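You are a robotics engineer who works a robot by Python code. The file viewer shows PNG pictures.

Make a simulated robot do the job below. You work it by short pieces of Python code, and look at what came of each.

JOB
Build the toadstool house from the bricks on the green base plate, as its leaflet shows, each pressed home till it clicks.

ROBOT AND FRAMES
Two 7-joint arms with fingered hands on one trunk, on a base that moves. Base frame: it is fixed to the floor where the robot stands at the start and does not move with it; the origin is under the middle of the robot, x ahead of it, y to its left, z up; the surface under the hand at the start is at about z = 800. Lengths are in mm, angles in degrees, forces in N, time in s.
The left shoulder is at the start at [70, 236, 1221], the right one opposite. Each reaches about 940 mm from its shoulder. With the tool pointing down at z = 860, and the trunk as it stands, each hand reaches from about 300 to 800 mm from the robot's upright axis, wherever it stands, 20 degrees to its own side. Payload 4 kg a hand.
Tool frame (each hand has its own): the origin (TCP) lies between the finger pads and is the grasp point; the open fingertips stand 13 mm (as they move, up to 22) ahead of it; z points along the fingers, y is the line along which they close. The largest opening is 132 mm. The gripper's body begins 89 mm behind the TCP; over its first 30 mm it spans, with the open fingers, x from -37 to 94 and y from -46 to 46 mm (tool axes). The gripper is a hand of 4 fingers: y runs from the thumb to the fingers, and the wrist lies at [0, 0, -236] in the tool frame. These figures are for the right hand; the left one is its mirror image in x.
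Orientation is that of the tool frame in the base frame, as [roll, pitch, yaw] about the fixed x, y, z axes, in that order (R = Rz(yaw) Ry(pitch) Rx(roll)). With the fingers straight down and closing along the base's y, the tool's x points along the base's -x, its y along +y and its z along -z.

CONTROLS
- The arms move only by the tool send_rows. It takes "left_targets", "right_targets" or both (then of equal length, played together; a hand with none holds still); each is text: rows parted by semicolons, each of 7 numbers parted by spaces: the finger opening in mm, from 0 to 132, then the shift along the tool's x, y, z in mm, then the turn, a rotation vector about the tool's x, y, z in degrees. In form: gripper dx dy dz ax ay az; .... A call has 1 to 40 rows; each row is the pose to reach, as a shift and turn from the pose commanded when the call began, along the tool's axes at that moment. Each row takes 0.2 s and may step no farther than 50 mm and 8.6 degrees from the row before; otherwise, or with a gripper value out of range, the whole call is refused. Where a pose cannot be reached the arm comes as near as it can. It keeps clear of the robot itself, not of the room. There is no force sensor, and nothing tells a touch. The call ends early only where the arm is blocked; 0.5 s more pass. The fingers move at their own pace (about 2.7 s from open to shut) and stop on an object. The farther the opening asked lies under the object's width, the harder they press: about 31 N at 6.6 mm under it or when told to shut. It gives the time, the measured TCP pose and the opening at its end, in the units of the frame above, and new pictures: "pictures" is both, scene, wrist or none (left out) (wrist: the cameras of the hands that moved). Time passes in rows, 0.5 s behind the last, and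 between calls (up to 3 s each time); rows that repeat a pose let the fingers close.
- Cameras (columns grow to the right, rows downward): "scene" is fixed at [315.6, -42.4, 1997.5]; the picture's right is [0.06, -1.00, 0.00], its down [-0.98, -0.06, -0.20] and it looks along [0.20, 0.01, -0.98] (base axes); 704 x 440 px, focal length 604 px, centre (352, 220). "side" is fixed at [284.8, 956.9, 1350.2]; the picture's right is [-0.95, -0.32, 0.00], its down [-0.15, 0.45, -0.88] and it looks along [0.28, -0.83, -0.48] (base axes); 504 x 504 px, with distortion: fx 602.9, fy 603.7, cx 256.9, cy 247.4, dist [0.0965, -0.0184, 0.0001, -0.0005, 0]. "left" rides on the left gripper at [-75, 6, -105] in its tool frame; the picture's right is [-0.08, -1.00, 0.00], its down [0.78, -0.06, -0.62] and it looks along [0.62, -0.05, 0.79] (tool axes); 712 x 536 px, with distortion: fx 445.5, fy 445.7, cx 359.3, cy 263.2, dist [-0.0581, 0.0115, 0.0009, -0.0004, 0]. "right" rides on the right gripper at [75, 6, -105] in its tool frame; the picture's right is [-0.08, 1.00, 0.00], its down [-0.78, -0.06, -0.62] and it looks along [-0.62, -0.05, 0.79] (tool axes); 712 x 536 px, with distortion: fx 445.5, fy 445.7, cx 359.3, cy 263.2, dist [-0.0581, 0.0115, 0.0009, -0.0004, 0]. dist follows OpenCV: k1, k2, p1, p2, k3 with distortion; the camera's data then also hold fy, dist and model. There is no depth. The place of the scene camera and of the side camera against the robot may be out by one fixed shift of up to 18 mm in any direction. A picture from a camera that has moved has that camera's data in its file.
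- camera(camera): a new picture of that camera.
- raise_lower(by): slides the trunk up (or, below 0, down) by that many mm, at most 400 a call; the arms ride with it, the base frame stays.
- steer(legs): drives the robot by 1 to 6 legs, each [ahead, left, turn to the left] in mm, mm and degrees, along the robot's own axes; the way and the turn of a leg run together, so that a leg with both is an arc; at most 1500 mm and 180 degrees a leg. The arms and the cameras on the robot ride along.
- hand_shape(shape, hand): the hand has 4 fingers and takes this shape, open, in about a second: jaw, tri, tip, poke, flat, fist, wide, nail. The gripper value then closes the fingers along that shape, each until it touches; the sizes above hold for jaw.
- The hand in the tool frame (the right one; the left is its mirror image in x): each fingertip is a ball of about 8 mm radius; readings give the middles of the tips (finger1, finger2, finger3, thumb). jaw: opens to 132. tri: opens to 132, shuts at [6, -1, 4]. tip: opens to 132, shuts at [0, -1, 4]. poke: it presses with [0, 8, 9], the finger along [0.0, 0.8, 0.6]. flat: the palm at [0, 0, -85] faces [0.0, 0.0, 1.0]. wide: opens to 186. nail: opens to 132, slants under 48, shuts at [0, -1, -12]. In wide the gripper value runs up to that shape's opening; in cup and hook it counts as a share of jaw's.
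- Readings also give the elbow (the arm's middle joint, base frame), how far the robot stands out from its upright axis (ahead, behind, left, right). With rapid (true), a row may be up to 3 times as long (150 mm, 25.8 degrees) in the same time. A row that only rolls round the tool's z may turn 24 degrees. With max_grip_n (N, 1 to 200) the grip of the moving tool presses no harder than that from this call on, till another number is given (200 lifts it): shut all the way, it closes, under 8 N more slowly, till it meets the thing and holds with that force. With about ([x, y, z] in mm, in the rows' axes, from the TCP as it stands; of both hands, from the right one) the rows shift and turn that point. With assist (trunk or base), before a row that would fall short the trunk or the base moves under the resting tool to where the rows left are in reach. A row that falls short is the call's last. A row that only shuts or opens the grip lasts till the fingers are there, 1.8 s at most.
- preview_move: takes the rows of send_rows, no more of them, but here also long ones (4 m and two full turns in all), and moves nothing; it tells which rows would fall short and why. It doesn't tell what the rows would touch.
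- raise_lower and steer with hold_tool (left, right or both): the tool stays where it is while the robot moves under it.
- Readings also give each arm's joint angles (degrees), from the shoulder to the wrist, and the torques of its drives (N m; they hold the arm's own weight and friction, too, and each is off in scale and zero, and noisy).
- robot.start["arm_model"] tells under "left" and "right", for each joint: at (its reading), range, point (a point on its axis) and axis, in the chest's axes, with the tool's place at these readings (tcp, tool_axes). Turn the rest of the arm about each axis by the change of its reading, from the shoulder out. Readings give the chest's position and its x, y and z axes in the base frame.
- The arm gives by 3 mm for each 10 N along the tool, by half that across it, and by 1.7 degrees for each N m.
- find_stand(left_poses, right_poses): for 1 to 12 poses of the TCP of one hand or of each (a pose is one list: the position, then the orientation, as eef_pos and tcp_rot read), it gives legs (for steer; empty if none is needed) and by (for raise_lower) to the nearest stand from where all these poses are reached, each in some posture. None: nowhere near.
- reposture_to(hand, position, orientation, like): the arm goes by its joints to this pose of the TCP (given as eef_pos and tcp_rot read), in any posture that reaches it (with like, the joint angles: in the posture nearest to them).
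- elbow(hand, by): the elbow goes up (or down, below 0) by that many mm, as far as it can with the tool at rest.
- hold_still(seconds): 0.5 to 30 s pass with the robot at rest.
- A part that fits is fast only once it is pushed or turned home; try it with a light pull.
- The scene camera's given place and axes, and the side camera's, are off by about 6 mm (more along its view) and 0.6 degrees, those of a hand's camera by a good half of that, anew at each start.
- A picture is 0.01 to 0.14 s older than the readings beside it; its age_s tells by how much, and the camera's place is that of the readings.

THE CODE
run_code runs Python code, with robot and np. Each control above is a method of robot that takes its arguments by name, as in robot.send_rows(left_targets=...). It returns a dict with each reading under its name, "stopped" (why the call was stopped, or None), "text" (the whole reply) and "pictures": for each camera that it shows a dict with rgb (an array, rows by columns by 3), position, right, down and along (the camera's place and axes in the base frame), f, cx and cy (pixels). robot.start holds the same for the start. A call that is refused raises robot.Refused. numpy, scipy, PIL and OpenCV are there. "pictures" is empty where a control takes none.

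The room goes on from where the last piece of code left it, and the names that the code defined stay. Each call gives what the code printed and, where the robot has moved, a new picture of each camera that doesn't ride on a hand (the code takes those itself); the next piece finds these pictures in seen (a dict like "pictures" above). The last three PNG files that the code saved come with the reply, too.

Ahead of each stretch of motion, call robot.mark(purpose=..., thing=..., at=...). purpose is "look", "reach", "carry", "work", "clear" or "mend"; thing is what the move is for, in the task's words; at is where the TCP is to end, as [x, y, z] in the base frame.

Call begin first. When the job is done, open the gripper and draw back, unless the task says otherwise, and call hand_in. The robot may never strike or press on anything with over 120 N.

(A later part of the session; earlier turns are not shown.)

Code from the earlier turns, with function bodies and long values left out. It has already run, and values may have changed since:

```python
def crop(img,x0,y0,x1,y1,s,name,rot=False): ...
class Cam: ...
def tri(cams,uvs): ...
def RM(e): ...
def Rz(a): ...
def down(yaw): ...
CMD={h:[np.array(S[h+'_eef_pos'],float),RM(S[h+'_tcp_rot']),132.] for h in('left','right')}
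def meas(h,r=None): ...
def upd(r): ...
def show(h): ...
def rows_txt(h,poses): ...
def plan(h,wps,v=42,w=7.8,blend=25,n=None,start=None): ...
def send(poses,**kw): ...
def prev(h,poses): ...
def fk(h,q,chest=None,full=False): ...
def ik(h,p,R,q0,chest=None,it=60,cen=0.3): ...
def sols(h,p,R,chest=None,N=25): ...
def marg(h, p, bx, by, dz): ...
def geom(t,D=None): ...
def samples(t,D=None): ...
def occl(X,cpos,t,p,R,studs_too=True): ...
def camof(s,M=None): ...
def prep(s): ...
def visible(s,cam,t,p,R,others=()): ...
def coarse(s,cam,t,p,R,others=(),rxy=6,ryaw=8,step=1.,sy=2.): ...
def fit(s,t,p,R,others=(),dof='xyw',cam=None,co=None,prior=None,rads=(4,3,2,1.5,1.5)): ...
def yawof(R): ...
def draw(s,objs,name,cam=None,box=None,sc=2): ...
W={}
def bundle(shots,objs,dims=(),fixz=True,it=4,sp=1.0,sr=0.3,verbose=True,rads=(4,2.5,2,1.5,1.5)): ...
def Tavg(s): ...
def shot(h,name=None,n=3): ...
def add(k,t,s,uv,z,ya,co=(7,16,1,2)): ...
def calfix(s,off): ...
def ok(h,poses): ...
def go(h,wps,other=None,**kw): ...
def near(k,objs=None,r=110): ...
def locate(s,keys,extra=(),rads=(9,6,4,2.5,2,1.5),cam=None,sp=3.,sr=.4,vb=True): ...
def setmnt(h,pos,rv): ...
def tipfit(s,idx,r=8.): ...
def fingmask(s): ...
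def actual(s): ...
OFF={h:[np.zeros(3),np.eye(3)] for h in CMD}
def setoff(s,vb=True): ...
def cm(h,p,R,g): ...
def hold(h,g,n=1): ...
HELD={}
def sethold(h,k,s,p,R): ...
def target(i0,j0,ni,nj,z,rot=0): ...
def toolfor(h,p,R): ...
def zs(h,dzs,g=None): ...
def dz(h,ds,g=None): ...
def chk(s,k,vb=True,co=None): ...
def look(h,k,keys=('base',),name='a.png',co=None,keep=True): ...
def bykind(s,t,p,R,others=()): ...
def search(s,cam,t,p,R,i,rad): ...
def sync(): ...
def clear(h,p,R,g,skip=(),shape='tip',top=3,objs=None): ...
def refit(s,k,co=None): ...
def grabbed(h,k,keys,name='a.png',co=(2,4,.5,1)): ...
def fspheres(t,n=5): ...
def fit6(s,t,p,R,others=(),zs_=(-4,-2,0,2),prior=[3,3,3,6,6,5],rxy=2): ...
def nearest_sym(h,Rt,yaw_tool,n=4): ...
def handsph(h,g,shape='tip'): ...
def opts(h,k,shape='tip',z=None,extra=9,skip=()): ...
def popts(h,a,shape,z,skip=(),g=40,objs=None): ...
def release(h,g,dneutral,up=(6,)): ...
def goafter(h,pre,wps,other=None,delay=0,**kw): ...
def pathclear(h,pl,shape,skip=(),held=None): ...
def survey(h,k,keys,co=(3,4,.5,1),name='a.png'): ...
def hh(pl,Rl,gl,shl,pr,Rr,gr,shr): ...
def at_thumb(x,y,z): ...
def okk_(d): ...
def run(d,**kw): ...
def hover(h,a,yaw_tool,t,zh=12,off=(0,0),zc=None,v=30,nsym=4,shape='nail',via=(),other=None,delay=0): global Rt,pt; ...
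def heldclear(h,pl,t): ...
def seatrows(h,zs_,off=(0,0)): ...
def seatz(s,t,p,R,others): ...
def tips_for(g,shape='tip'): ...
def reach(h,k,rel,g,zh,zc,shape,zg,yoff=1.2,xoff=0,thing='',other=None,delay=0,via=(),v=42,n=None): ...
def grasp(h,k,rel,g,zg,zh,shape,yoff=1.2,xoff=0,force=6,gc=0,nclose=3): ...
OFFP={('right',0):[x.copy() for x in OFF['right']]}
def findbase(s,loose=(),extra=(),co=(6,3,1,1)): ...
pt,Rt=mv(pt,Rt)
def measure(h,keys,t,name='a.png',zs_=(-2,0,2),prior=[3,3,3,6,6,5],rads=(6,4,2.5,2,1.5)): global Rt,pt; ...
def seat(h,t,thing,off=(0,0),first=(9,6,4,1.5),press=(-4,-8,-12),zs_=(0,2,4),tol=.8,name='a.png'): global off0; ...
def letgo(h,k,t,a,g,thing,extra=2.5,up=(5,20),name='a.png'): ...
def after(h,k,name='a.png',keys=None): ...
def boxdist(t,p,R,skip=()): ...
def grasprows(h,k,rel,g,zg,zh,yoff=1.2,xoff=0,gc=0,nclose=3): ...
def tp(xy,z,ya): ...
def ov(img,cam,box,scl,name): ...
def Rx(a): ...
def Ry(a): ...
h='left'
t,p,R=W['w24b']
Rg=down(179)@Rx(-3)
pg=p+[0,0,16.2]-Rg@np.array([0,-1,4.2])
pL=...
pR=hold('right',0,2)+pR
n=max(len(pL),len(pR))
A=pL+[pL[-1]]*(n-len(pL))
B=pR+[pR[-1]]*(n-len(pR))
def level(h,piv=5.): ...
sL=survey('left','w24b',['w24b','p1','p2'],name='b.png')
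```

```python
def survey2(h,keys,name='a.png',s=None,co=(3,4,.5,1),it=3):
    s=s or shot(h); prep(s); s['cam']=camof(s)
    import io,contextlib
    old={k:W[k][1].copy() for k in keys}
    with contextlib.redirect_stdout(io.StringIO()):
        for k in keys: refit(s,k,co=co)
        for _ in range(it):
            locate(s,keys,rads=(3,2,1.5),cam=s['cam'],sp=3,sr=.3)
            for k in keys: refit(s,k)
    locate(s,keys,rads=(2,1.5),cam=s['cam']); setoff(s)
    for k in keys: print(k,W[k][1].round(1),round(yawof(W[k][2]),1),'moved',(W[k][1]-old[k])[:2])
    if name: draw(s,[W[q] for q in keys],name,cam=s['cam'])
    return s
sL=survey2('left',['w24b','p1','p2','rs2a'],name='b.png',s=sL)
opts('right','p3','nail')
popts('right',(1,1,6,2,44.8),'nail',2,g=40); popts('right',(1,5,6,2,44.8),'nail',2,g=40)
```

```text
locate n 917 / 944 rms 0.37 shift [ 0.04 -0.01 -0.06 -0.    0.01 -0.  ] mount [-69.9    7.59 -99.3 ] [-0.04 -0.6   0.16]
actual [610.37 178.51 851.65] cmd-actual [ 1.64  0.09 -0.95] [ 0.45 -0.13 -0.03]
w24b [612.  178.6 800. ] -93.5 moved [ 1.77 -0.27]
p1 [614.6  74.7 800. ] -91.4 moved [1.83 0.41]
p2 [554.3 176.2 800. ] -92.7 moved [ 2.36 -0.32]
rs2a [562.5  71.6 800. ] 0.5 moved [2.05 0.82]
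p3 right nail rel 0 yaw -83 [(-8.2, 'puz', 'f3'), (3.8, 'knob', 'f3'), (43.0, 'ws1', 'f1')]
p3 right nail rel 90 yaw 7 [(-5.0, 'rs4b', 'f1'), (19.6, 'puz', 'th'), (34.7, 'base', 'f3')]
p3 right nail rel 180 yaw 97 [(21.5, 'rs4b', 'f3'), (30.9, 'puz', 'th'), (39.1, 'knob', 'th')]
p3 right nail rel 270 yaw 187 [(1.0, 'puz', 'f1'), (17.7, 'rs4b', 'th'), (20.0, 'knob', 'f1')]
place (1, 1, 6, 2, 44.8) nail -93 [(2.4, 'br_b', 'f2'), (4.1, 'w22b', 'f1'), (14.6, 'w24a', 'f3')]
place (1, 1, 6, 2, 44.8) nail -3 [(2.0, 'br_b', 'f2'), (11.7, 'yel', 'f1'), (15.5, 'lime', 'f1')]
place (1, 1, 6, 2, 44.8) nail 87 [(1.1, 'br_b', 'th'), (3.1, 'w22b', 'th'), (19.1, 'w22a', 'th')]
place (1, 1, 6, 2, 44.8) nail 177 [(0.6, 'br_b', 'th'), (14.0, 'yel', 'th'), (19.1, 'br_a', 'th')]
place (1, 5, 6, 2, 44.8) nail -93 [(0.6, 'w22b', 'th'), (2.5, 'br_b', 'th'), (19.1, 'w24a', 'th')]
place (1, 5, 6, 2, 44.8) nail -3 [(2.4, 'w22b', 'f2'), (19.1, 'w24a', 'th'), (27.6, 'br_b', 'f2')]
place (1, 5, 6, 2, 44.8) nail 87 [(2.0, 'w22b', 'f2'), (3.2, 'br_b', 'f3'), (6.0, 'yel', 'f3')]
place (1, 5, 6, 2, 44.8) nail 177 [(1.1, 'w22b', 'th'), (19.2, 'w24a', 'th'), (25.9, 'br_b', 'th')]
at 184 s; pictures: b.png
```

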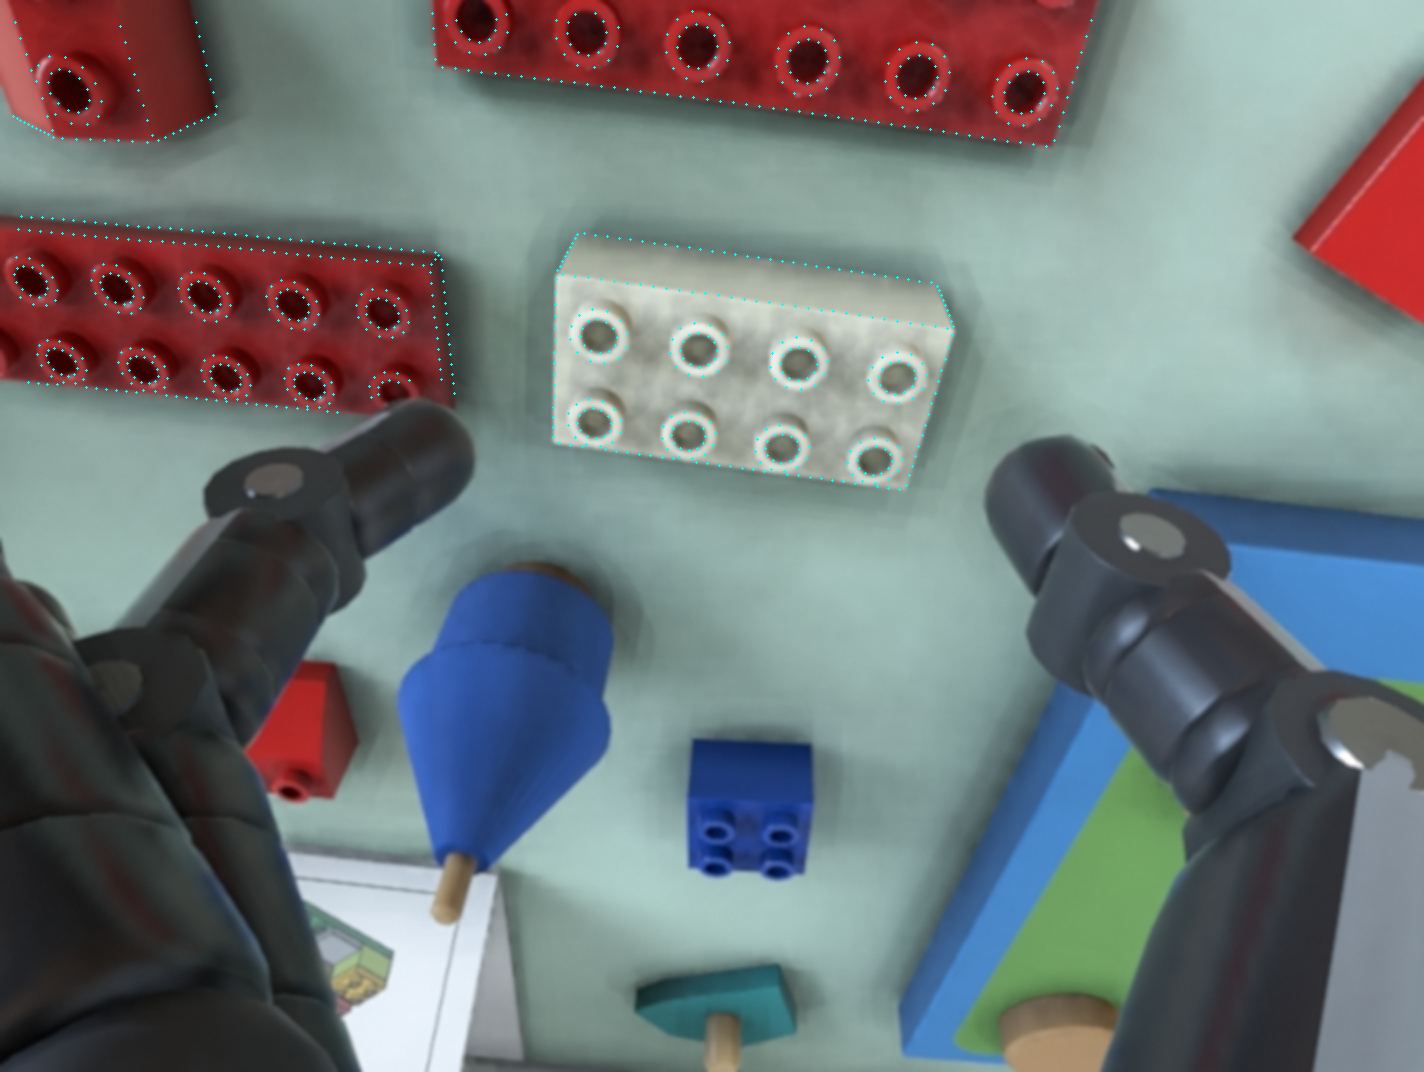

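```python
h='left'; t,p,R=W['w24b']; Rg=down(178)@Rx(-2.5); pg=p+[0,0,16.3]-Rg@np.array([0,-1,4.4]); print(pg,clear(h,pg,Rg,74,skip=['w24b'],shape='tip'))
pL=[cm(h,pg+[0,0,z],Rg,74) for z in(21,9,2,0)]; pL+=[(pL[-1][0],pL[-1][1],50)]*2
d=reach('right','p3',180,41,26,878,'nail',-3,thing='white 2x4 brick (left hand); the right hand goes to a red 2x6 plate',via=[(np.array([575,-120,880.]),down(92),41)])
robot.mark(purpose='reach',thing='white 2x4 brick (left hand); the right hand goes to a red 2x6 plate',at=[float(v) for v in pg])
d['left']=pL; run(d,max_grip_n=200)
s=shot(h); prep(s); s['cam']=camof(s); pa,Ra=s['T']
p2,R2,inf=fit6(s,'b24',pa+Ra@(Rg.T@(p-pg)),R,zs_=(-1.5,0,1.5),rxy=3); print(inf['n'],inf['rms'],p2); sethold(h,'w24b',s,p2,R2); print(s['tips'].ravel())
draw(s,[['b24',p2,R2]],'a.png',cam=s['cam'])
sR=survey2('right',['p3','rs4b'],name='b.png')
```

```text
[612.   177.76 820.74] [(3.6, 'rs2a', 'f3'), (6.8, 'p1', 'f2'), (21.6, 'tower', 'f1')]
grasp yaw 97 clear [(21.6, 'rs4b', 'f3'), (31.9, 'puz', 'th'), (40.2, 'knob', 'th')]
path clearance (22.4, 'p3', 'th', array([ 601., -287.,  826.]))
right t 187.6 pos [ 601.6 -287.   826.5] err [0.19 0.07 0.55] rot err [-0.09 -0.07 -0.11] grip 39.6 stopped None
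left t 187.6 pos [611.2 177.4 819.9] err [-2.44 -0.45  0.11] rot err [-0.15  0.02 -0.07] grip 56.8 stopped None
280 0.33 [611.85 177.54 800.99]
in hand [ 0.15 -0.8  19.56] tilt/yaw [ 0.83  2.49 88.87]
[-22.8  77.3   2.9  -0.3  35.6   5.4  23.4  79.8   3.    0.8 -38.5   3.2]
locate n 666 / 700 rms 0.37 shift [ 0.1   0.03  0.04 -0.02  0.04  0.  ] mount [  75.08    6.29 -105.58] [-0.33  0.14 -0.02]
actual [ 601.   -286.57  826.59] cmd-actual [ 0.41 -0.5  -0.63] [ 0.29 -0.19  0.06]
p3 [ 602.4 -283.9  800. ] -82.7 moved [-0.56  2.47]
rs4b [ 547.5 -204.1  800. ] -88.7 moved [-0.45  2.32]
at 188 s; pictures: scene, side, a.png, b.png
```

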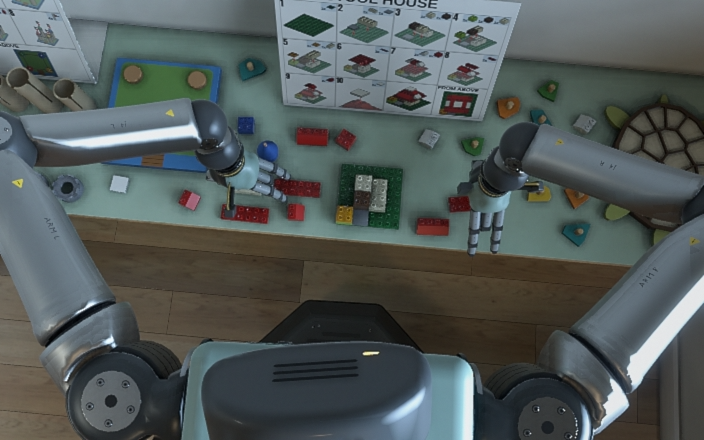

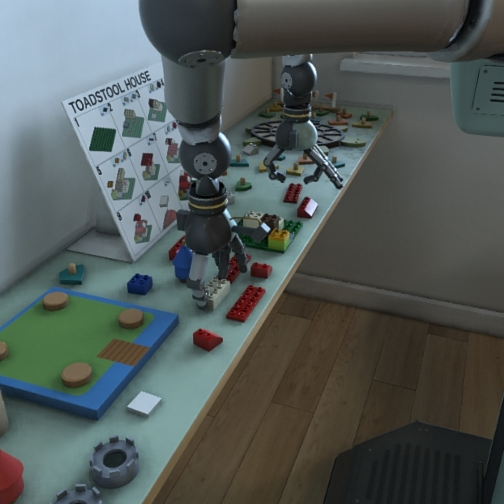

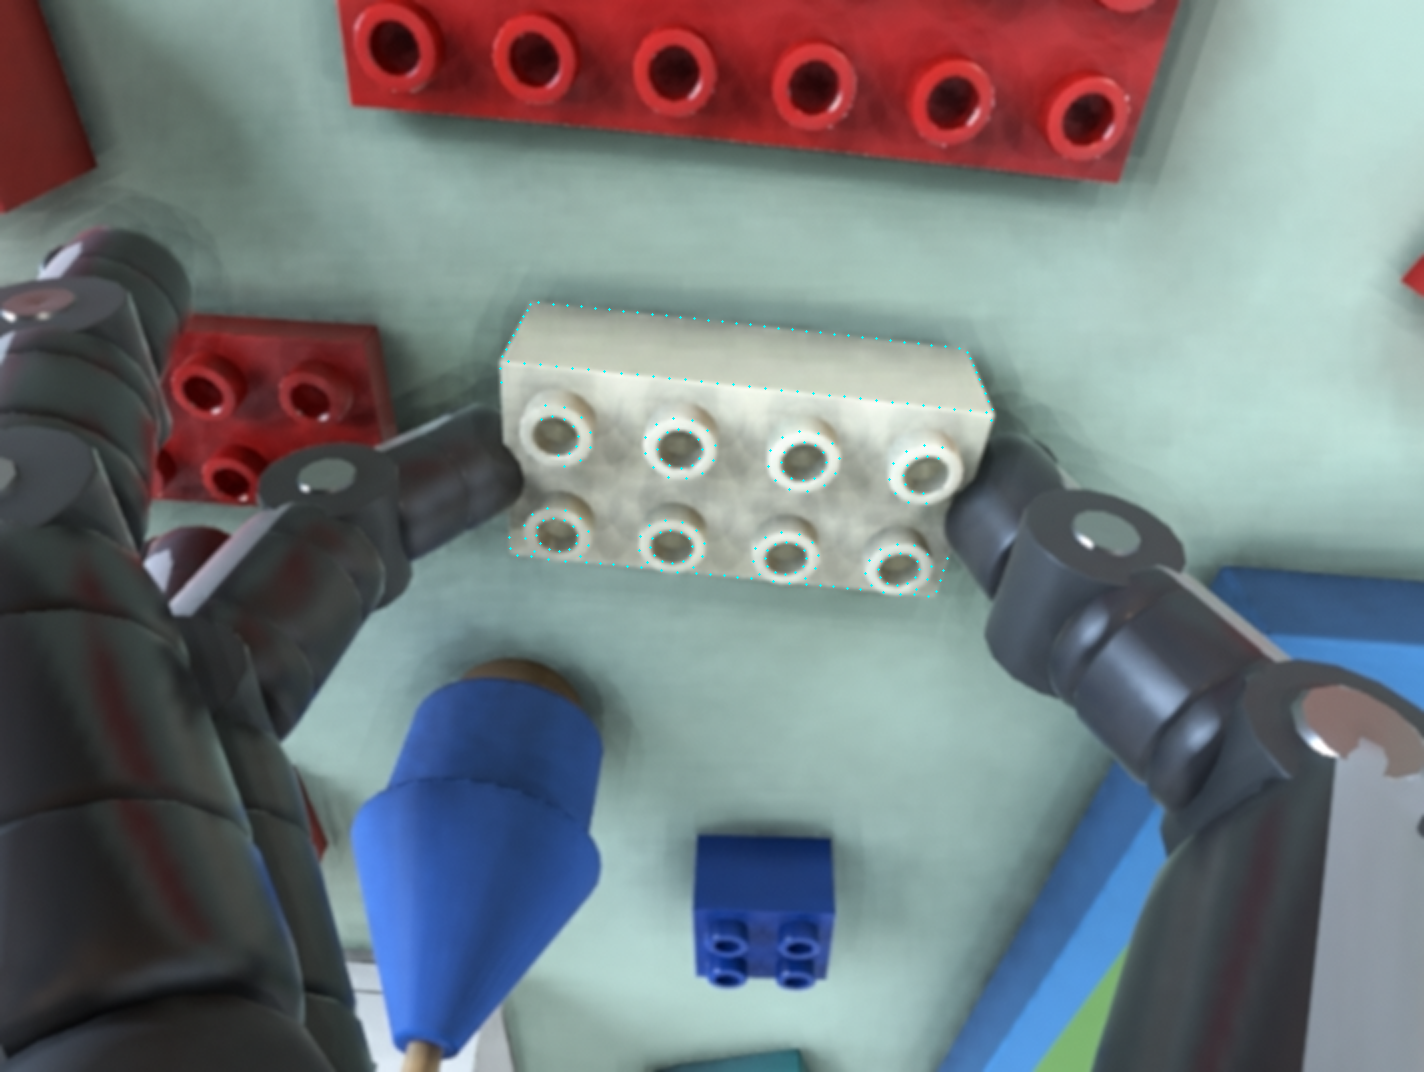

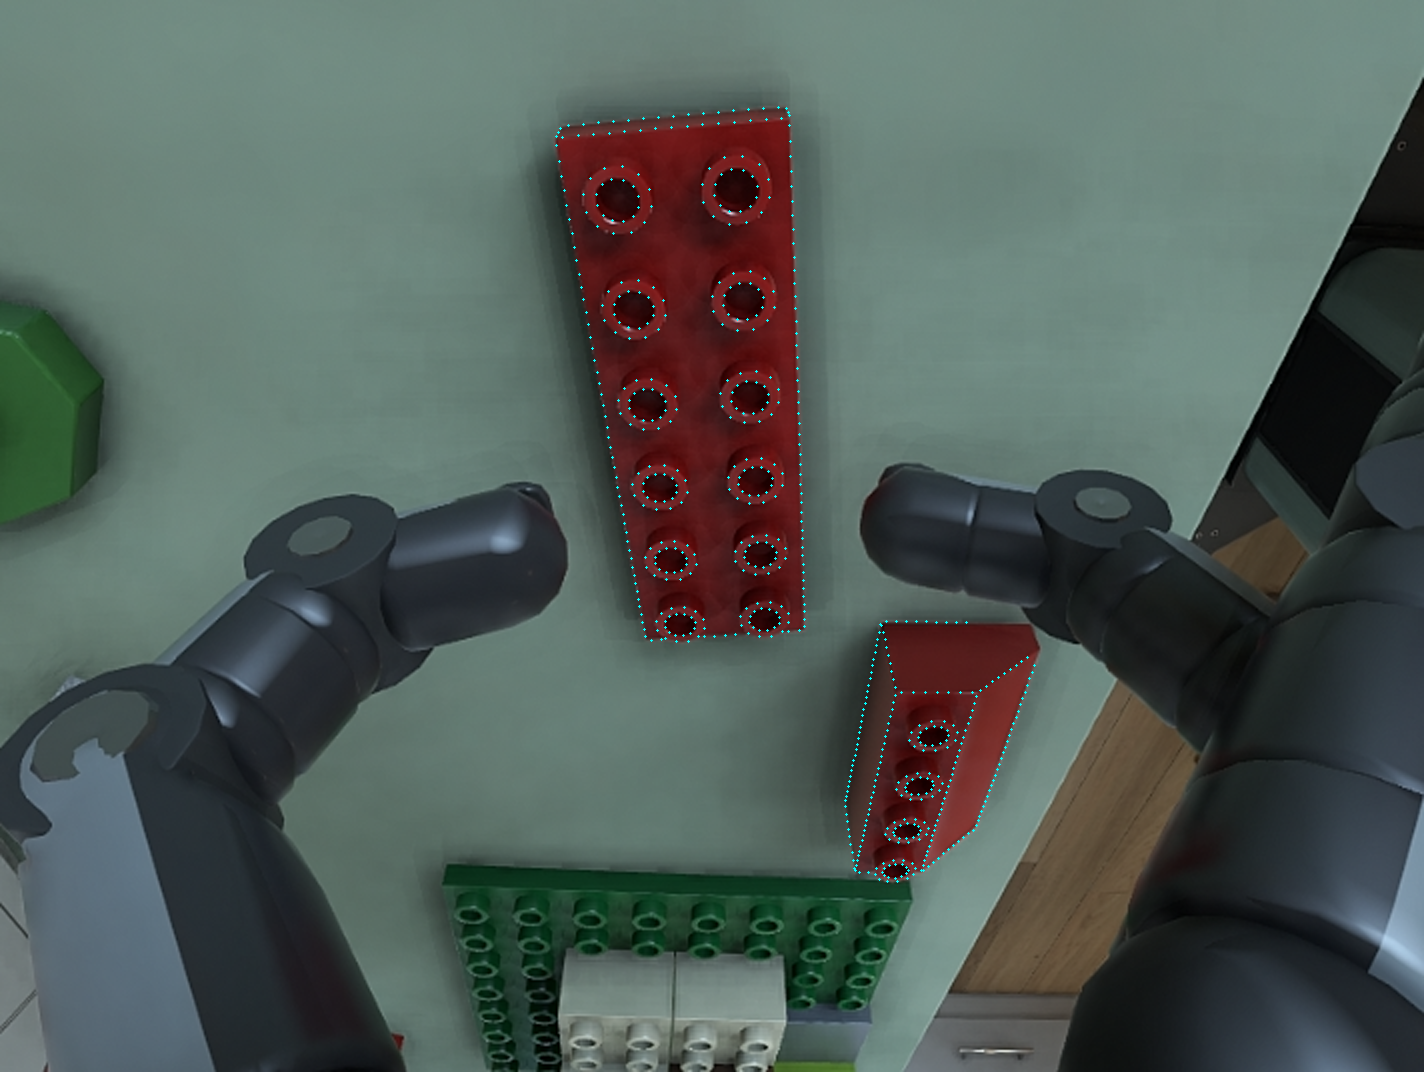

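```python
h='left'; W.pop('w24b'); p0,R0,g=CMD[h]
OFF[h]=[np.array([2.,0,-1.5]),np.eye(3)]
via=[(np.array([605,60,893.]),down(128)@Rx(-2.5),g)]
pl=hover(h,(4,2,2,4,25.6,90),88,'b24',zh=12,off=(3.5,0),zc=885,nsym=2,shape='tip',via=via,v=42)
print(len(pl),hh(pl[-1][0],pl[-1][1],60,'tip',*CMD['right'][:2],41,'nail'))
robot.mark(purpose='carry',thing='second white 2x4 brick',at=[float(v) for v in toolfor(h,pt,Rt)[0]])
run({h:pl})
s,p2,R2=measure(h,None,'b24')
```

```text
hover [604.3  -94.27 857.18] [ 2.64  1.24 89.42]
path clearance (11.5, 'w22b', 'th', array([606., -94., 856.]))
held clearance (3.9, 'br_b', array([604., -94., 864.]))
16 (np.float64(93.4), 'body', 'body')
left t 191.4 pos [604.4 -94.5 857.4] err [-1.9  -0.23  1.72] rot err [-0.08  0.02  0.38] grip 56.5 stopped None
base moved [ 0.66 -2.06  0.  ] 0.11 269 0.44
locate n 703 / 799 rms 0.53 shift [-0.06 -0.15  0.06  0.07 -0.01  0.02] mount [-70.35   8.26 -99.95] [ 0.2  -0.53  0.08]
actual [604.89 -95.07 856.74] cmd-actual [ 1.41  0.81 -1.06] [ 0.04 -0.   -0.36]
fit 242 / 254 0.39
in hand [ 0.08 -0.79 19.43] tilt/yaw [ 0.34  2.43 88.81]
REL target [ 2.2  -0.14 11.7 ] rot [-0.07  0.45  0.2 ] tips [-22.8  77.3   2.9  -0.2  35.7   3.7  23.9  78.9   3.9   0.8 -38.5   3.2]
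at 191 s; pictures: scene, side, a.png
```

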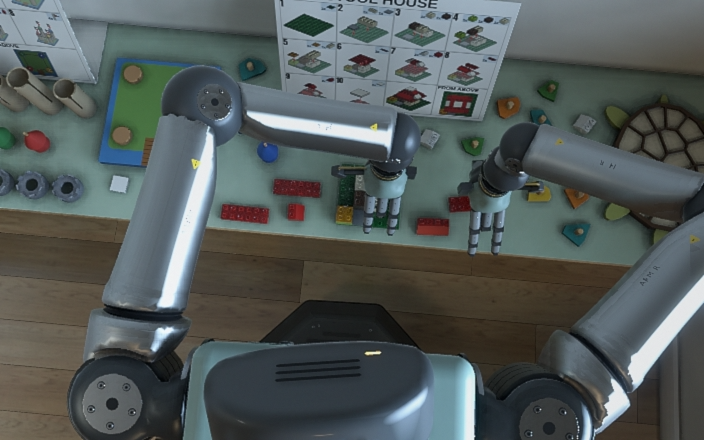

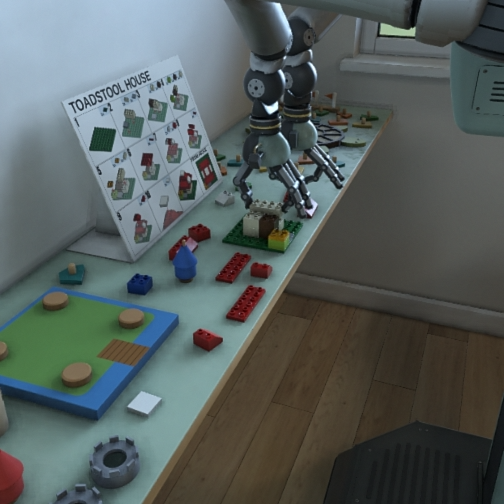

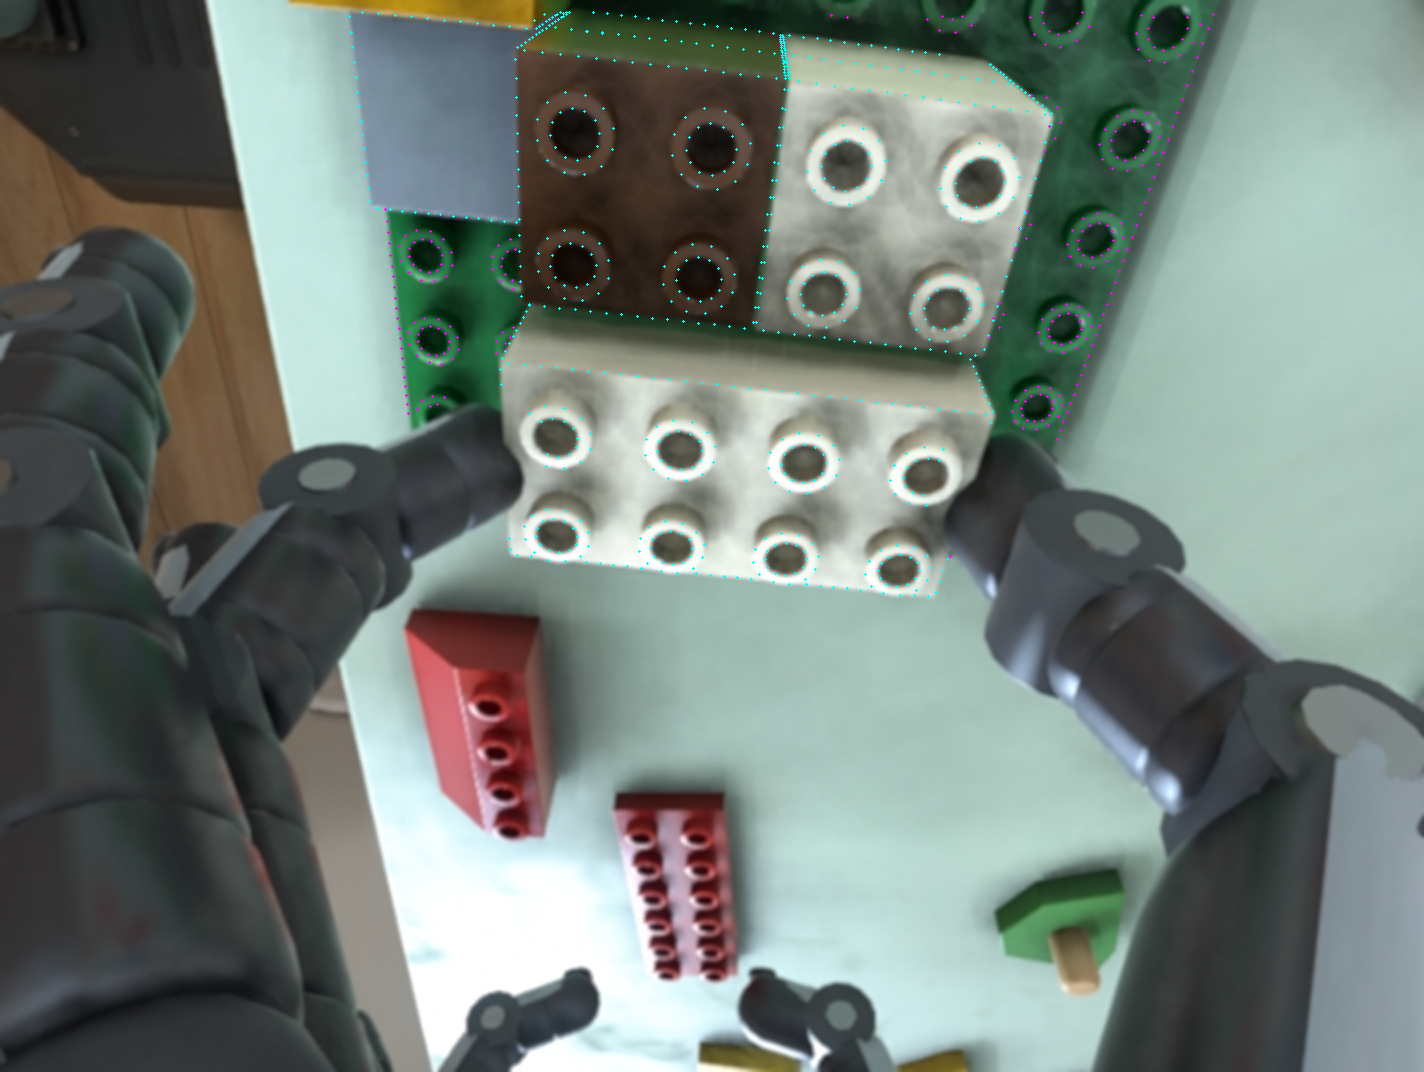

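```python
s,p2,R2=seat(h,'b24','the second white 2x4 brick',off=(.25,0),press=(-4,-8,-12,-14))
```

```text
left t 192.5 pos [606.7 -92.3 848.4] err [ 0.23 -0.13  2.92] rot err [-0.03  0.08  0.08] grip 56.5 stopped None
locate n 734 / 844 rms 0.57 shift [-1.04  0.19  0.36 -0.05  0.05  0.22] mount [ -70.68    9.26 -100.21] [ 0.15 -0.4  -0.11]
actual [605.15 -93.   848.24] cmd-actual [ 1.33  0.83 -2.76] [ 0.1  -0.13 -0.31]
fit 235 / 241 0.35
in hand [-0.   -0.68 19.24] tilt/yaw [ 0.05  2.42 88.86]
REL target [ 0.22 -0.07  3.39] rot [-0.13  0.23 -0.01] tips [-22.8  77.3   2.9  -0.2  35.7   3.7  23.9  78.9   3.9   0.8 -38.5   3.2]
force 6
left t 193.9 pos [606.5 -93.2 842.4] err [ 0.03 -1.03 10.92] rot err [-0.23 -0.02  0.18] grip 58.0 stopped None
locate n 724 / 875 rms 0.57 shift [-0.4   0.69  0.28 -0.08  0.05  0.29] mount [ -71.19    8.62 -100.16] [ 0.15 -0.37 -0.18]
actual [606.35 -93.07 842.6 ] cmd-actual [  0.13   0.9  -11.12] [ 0.22  0.05 -0.39]
fit 227 / 232 0.42
in hand [-0.02  0.66 17.27] tilt/yaw [ 0.24  2.41 88.79]
REL target [ 0.31 -0.07 -0.22] rot [ 0.03 -0.08  0.  ] tips [-22.8  77.    3.3   0.3  37.    4.5  23.2  78.1   4.3   0.2 -36.5   1.9]
force 34
z: dz 0.13 tilt [0. 0.] rms 0.52 n 226 | zuv: dz 0.02 tilt [0.19 0.28] rms 0.48 n 227
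at 194 s; pictures: scene, side, a.png
```

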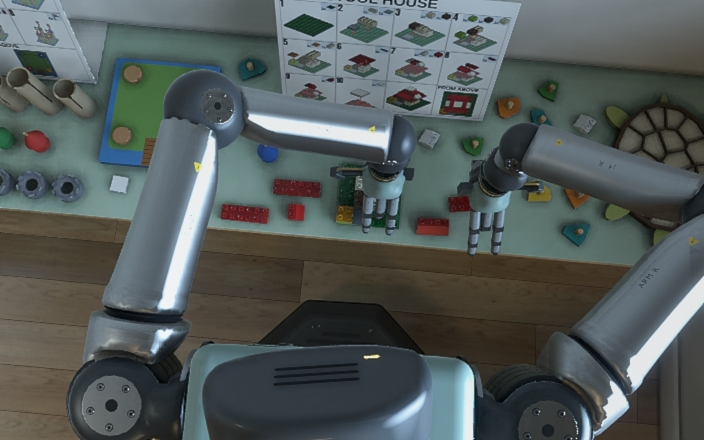

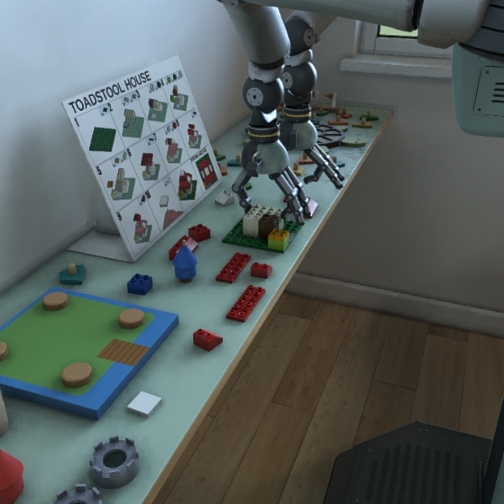

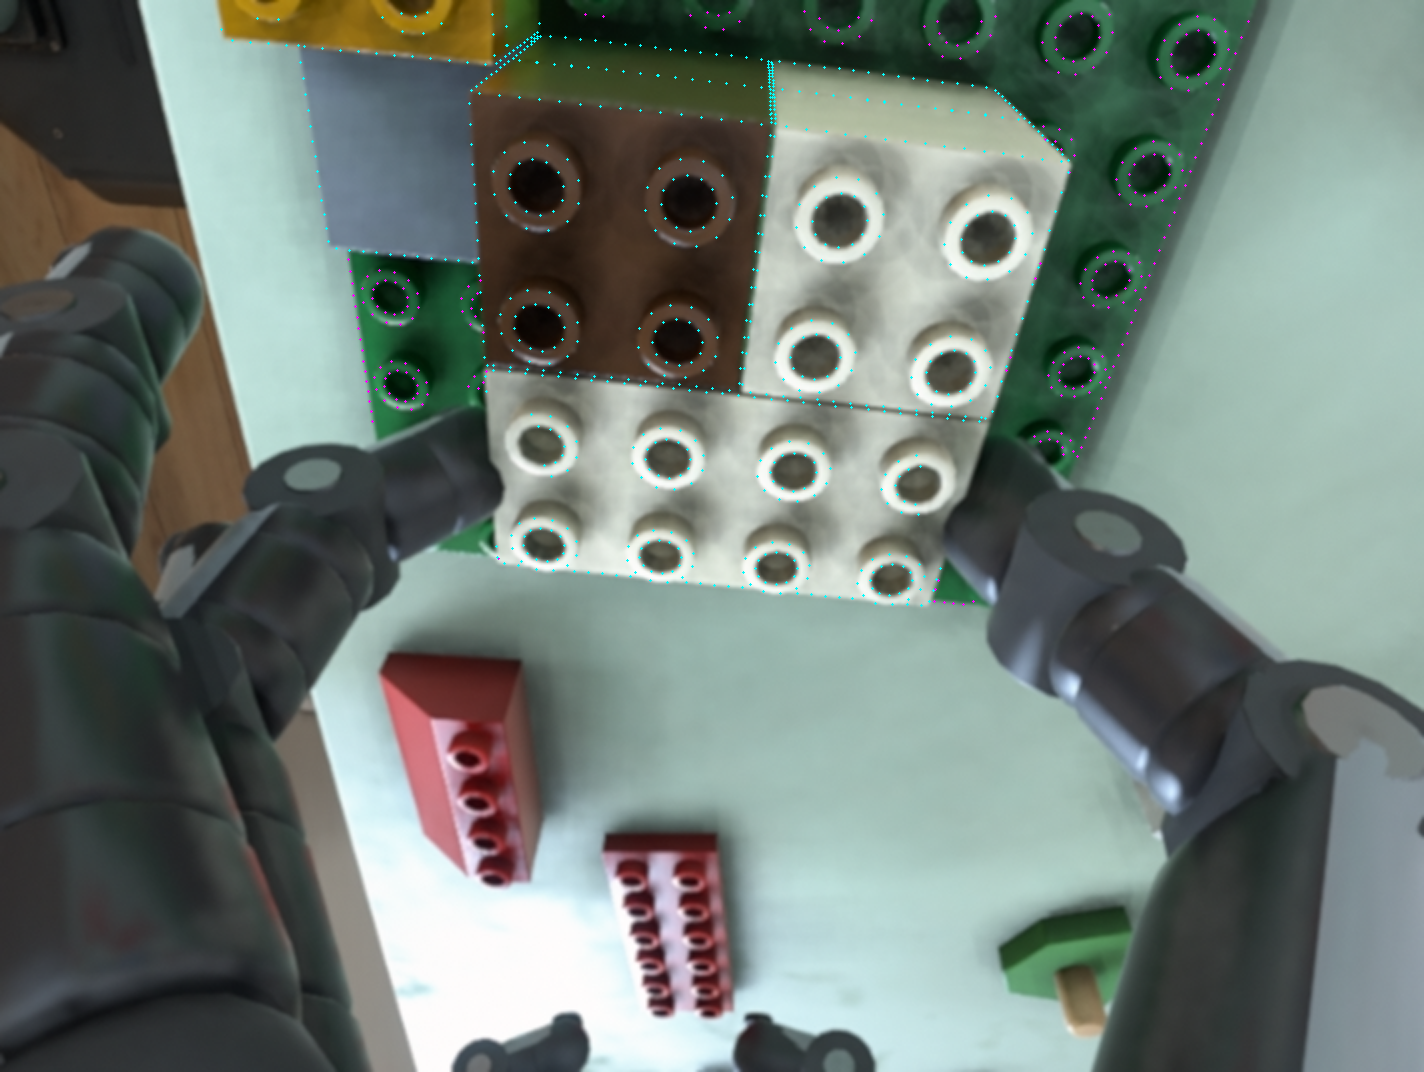

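```python
s=letgo(h,'w24b','b24',(4,2,2,4,25.6,90),76,'second white 2x4 brick',extra=1.5,up=(6,24))
OFFP[('left',90)]=[x.copy() for x in OFF['left']]
opts('left','p2','nail')
t,p,R=W['p1']
for rel in(180,0):
  for xo in(-40,-35,-30,-25,-20,20,25,30,35,40):
    Rg=down(yawof(R)+rel); pg=p+R@np.array([xo,0,-3])+Rg@np.array([0,1.2,0]); print(rel,xo,pg[:2].round(),clear('left',pg,Rg,39,skip=['p1','p2'],shape='nail'))
```

```text
left t 195.8 pos [603.4 -92.3 867.8] err [-3.07 -0.13  0.76] rot err [-0.13  0.18  0.18] grip 77.6 stopped None
locate n 929 / 1063 rms 0.56 shift [ 0.28  0.09  1.18 -0.01 -0.04  0.33] mount [ -70.6     7.97 -101.09] [ 0.23 -0.43 -0.23]
actual [604.48 -92.22 868.61] cmd-actual [ 1.99  0.05 -1.56] [ 0.12 -0.06 -0.48]
z: dz 0.05 tilt [0. 0.] rms 0.48 n 269 | zuv: dz -0.08 tilt [0.21 0.31] rms 0.39 n 269
[-23.2 100.5  -9.3  -0.4  46.2   4.8  22.7  99.7  -9.7  -0.2 -46.6   3.5]
p2 left nail rel 0 yaw -93 [(-3.2, 'tower', 'f3'), (5.3, 'tower', 'f3'), (12.3, 'tower', 'f3')]
p2 left nail rel 90 yaw -3 [(-8.0, 'rs2b', 'f3'), (-4.8, 'rs2a', 'th'), (38.7, 'p1', 'th')]
p2 left nail rel 180 yaw 87 [(37.0, 'tower', 'th'), (41.8, 'p1', 'th'), (45.0, 'tower', 'th')]
p2 left nail rel 270 yaw 177 [(-10.2, 'rs2a', 'f1'), (11.3, 'rs2b', 'th'), (15.1, 'p1', 'f1')]
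180 -40 [614. 115.] [(-11.6, 'tower', 'th'), (-5.2, 'rs2a', 'f1'), (-4.1, 'tower', 'th')]
180 -35 [614. 110.] [(-10.0, 'rs2a', 'f1'), (-6.7, 'tower', 'th'), (0.9, 'tower', 'th')]
180 -30 [614. 105.] [(-10.4, 'rs2a', 'f1'), (-1.7, 'tower', 'th'), (5.9, 'tower', 'th')]
180 -25 [614. 100.] [(-10.3, 'rs2a', 'f1'), (3.2, 'tower', 'th'), (10.9, 'tower', 'th')]
180 -20 [614.  95.] [(-10.1, 'rs2a', 'f1'), (8.2, 'tower', 'th'), (15.9, 'tower', 'th')]
180 20 [613.  55.] [(-10.3, 'rs2a', 'f3'), (30.0, 'rs4a', 'th'), (31.9, 'yel', 'f1')]
180 25 [613.  50.] [(-10.1, 'rs2a', 'f3'), (27.0, 'yel', 'f1'), (27.3, 'lime', 'f1')]
180 30 [613.  45.] [(-9.9, 'rs2a', 'f3'), (22.0, 'yel', 'f1'), (22.3, 'lime', 'f1')]
180 35 [612.  40.] [(-9.8, 'rs2a', 'f3'), (17.1, 'yel', 'f1'), (17.4, 'lime', 'f1')]
180 40 [612.  35.] [(-7.9, 'rs2a', 'f3'), (12.1, 'yel', 'f1'), (12.4, 'lime', 'f1')]
0 -40 [617. 115.] [(-13.6, 'tower', 'f1'), (-13.5, 'tower', 'f1'), (-13.0, 'tower', 'f1')]
0 -35 [617. 110.] [(-13.6, 'tower', 'f1'), (-13.5, 'tower', 'f1'), (-13.0, 'tower', 'f1')]
0 -30 [617. 105.] [(-13.5, 'tower', 'f1'), (-13.0, 'tower', 'f1'), (-9.5, 'tower', 'f1')]
0 -25 [616. 100.] [(-13.0, 'tower', 'f1'), (-11.6, 'tower', 'f1'), (-8.8, 'rs4a', 'f3')]
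0 -20 [616.  95.] [(-13.0, 'tower', 'f1'), (-8.7, 'rs4a', 'f3'), (-6.8, 'tower', 'f1')]
0 20 [615.  55.] [(-8.8, 'rs4a', 'f1'), (-6.2, 'rs2a', 'th'), (18.2, 'r22', 'f3')]
0 25 [615.  50.] [(-8.7, 'rs4a', 'f1'), (-3.1, 'rs2a', 'th'), (13.3, 'r22', 'f3')]
0 30 [615.  45.] [(-8.6, 'rs4a', 'f1'), (0.6, 'rs2a', 'th'), (8.5, 'r22', 'f3')]
0 35 [615.  40.] [(-8.5, 'rs4a', 'f1'), (3.6, 'r22', 'f3'), (5.0, 'rs2a', 'th')]
0 40 [615.  35.] [(-8.4, 'rs4a', 'f1'), (-1.3, 'r22', 'f3'), (9.9, 'rs2a', 'th')]
at 196 s; pictures: scene, side, a.png
```

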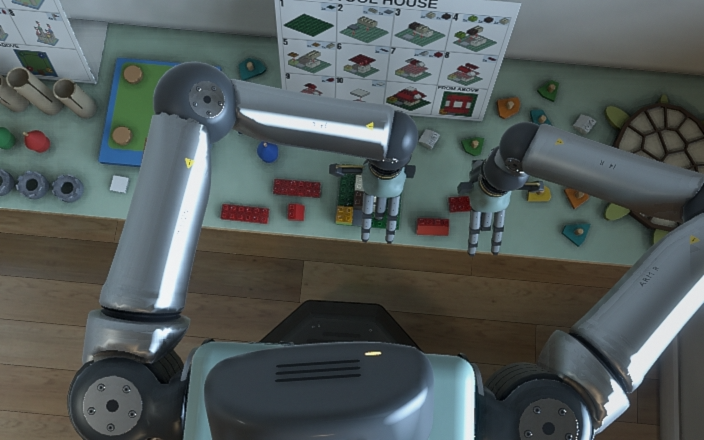

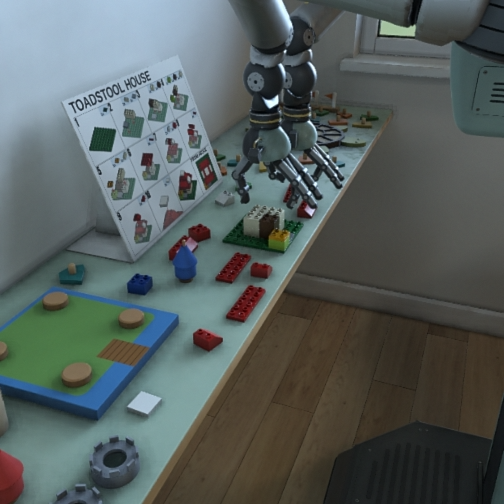

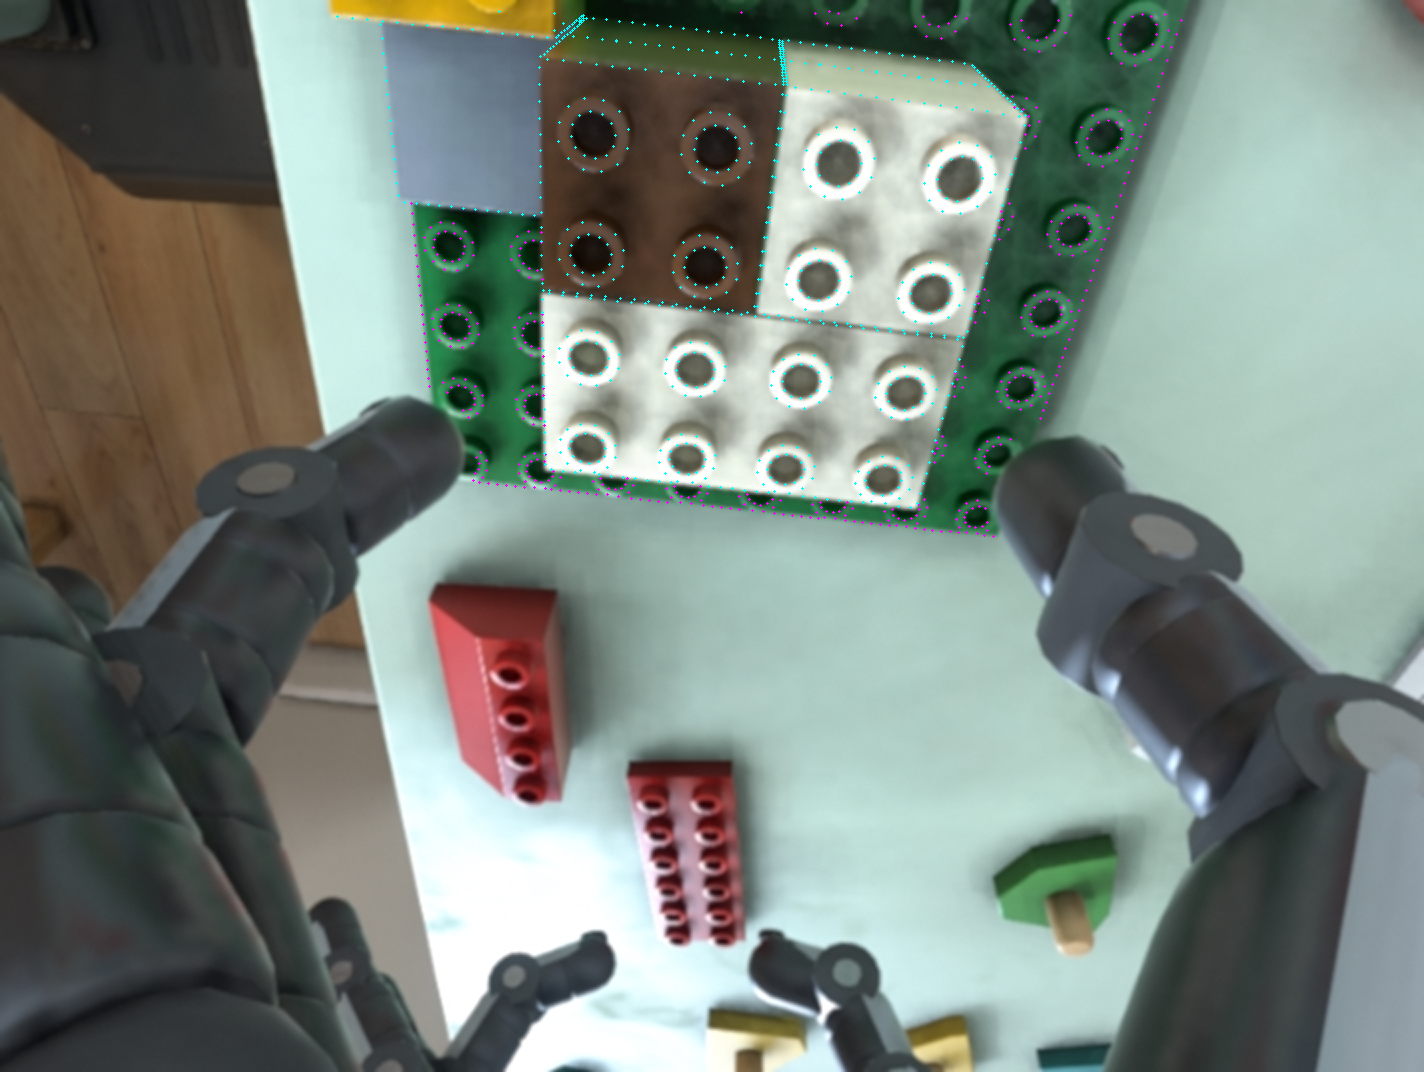

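```python
pR=grasprows('right','p3',180,41,-4.2,26,yoff=1.2,gc=0,nclose=3)
p0,R0,g=CMD['left']
pL=plan('left',[(p0+[0,0,18],R0,76),(np.array([585,20,895.]),down(88),90)],v=30,blend=15); pathclear('left',pL,'tip')
robot.mark(purpose='reach',thing='first red 2x6 plate',at=[float(W['p3'][1][0]),float(W['p3'][1][1]),796.])
run({'right':pR,'left':pL},max_grip_n=6)
r=robot.hand_shape(shape='nail',hand='left'); upd(r); CMD['left'][2]=132
h='right'; robot.mark(purpose='carry',thing='first red 2x6 plate',at=[637.,-77.,847.])
send({h:dz(h,[5,13,21,27])})
s=shot(h); locate(s,['rs4b','base']); setoff(s); pa,Ra=actual(s)
p2,R2,inf=fit6(s,'p26',pa+Ra@np.array([0,-1.2,2]),W['p3'][2],zs_=(-3,0,3),rxy=3); print(inf['n'],inf['rms'],p2); sethold(h,'p3',s,p2,R2); print(s['tips'].ravel())
draw(s,[W['base'],['p26',p2,R2]],'b.png',cam=s['cam'])
```

```text
path clearance (23.0, 'w24b', 'th', array([606., -89., 880.]))
right t 197.8 pos [ 603.2 -283.2  797.1] err [1.6  1.35 1.93] rot err [-0.28  0.09 -0.06] grip 28.2 stopped None
left t 197.8 pos [582.8  19.6 896.3] err [-2.2 -0.4  1.3] rot err [-0.1  0.1  0.3] grip 88.1 stopped None
right t 200.0 pos [ 602.3 -284.5  823. ] err [0.7  0.05 0.83] rot err [-0.25 -0.11 -0.06] grip 23.8 stopped None
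locate n 1052 / 1129 rms 0.64 shift [-0.58 -0.44  3.33 -0.75  0.   -0.39] mount [  75.66    7.51 -108.53] [-0.15  0.74  0.37]
actual [ 602.43 -286.    825.31] cmd-actual [-0.83  1.45 -3.15] [1.01 0.1  0.4 ]
390 0.46 [ 604.23 -286.12  824.84]
in hand [ 0.34 -1.77  0.49] tilt/yaw [  1.     0.33 179.95]
[ 22.6  87.3   0.    0.2  18.9 -10.7 -22.9  78.1   3.4  -0.3 -23.6 -12.1]
at 200 s; pictures: scene, side, b.png
```

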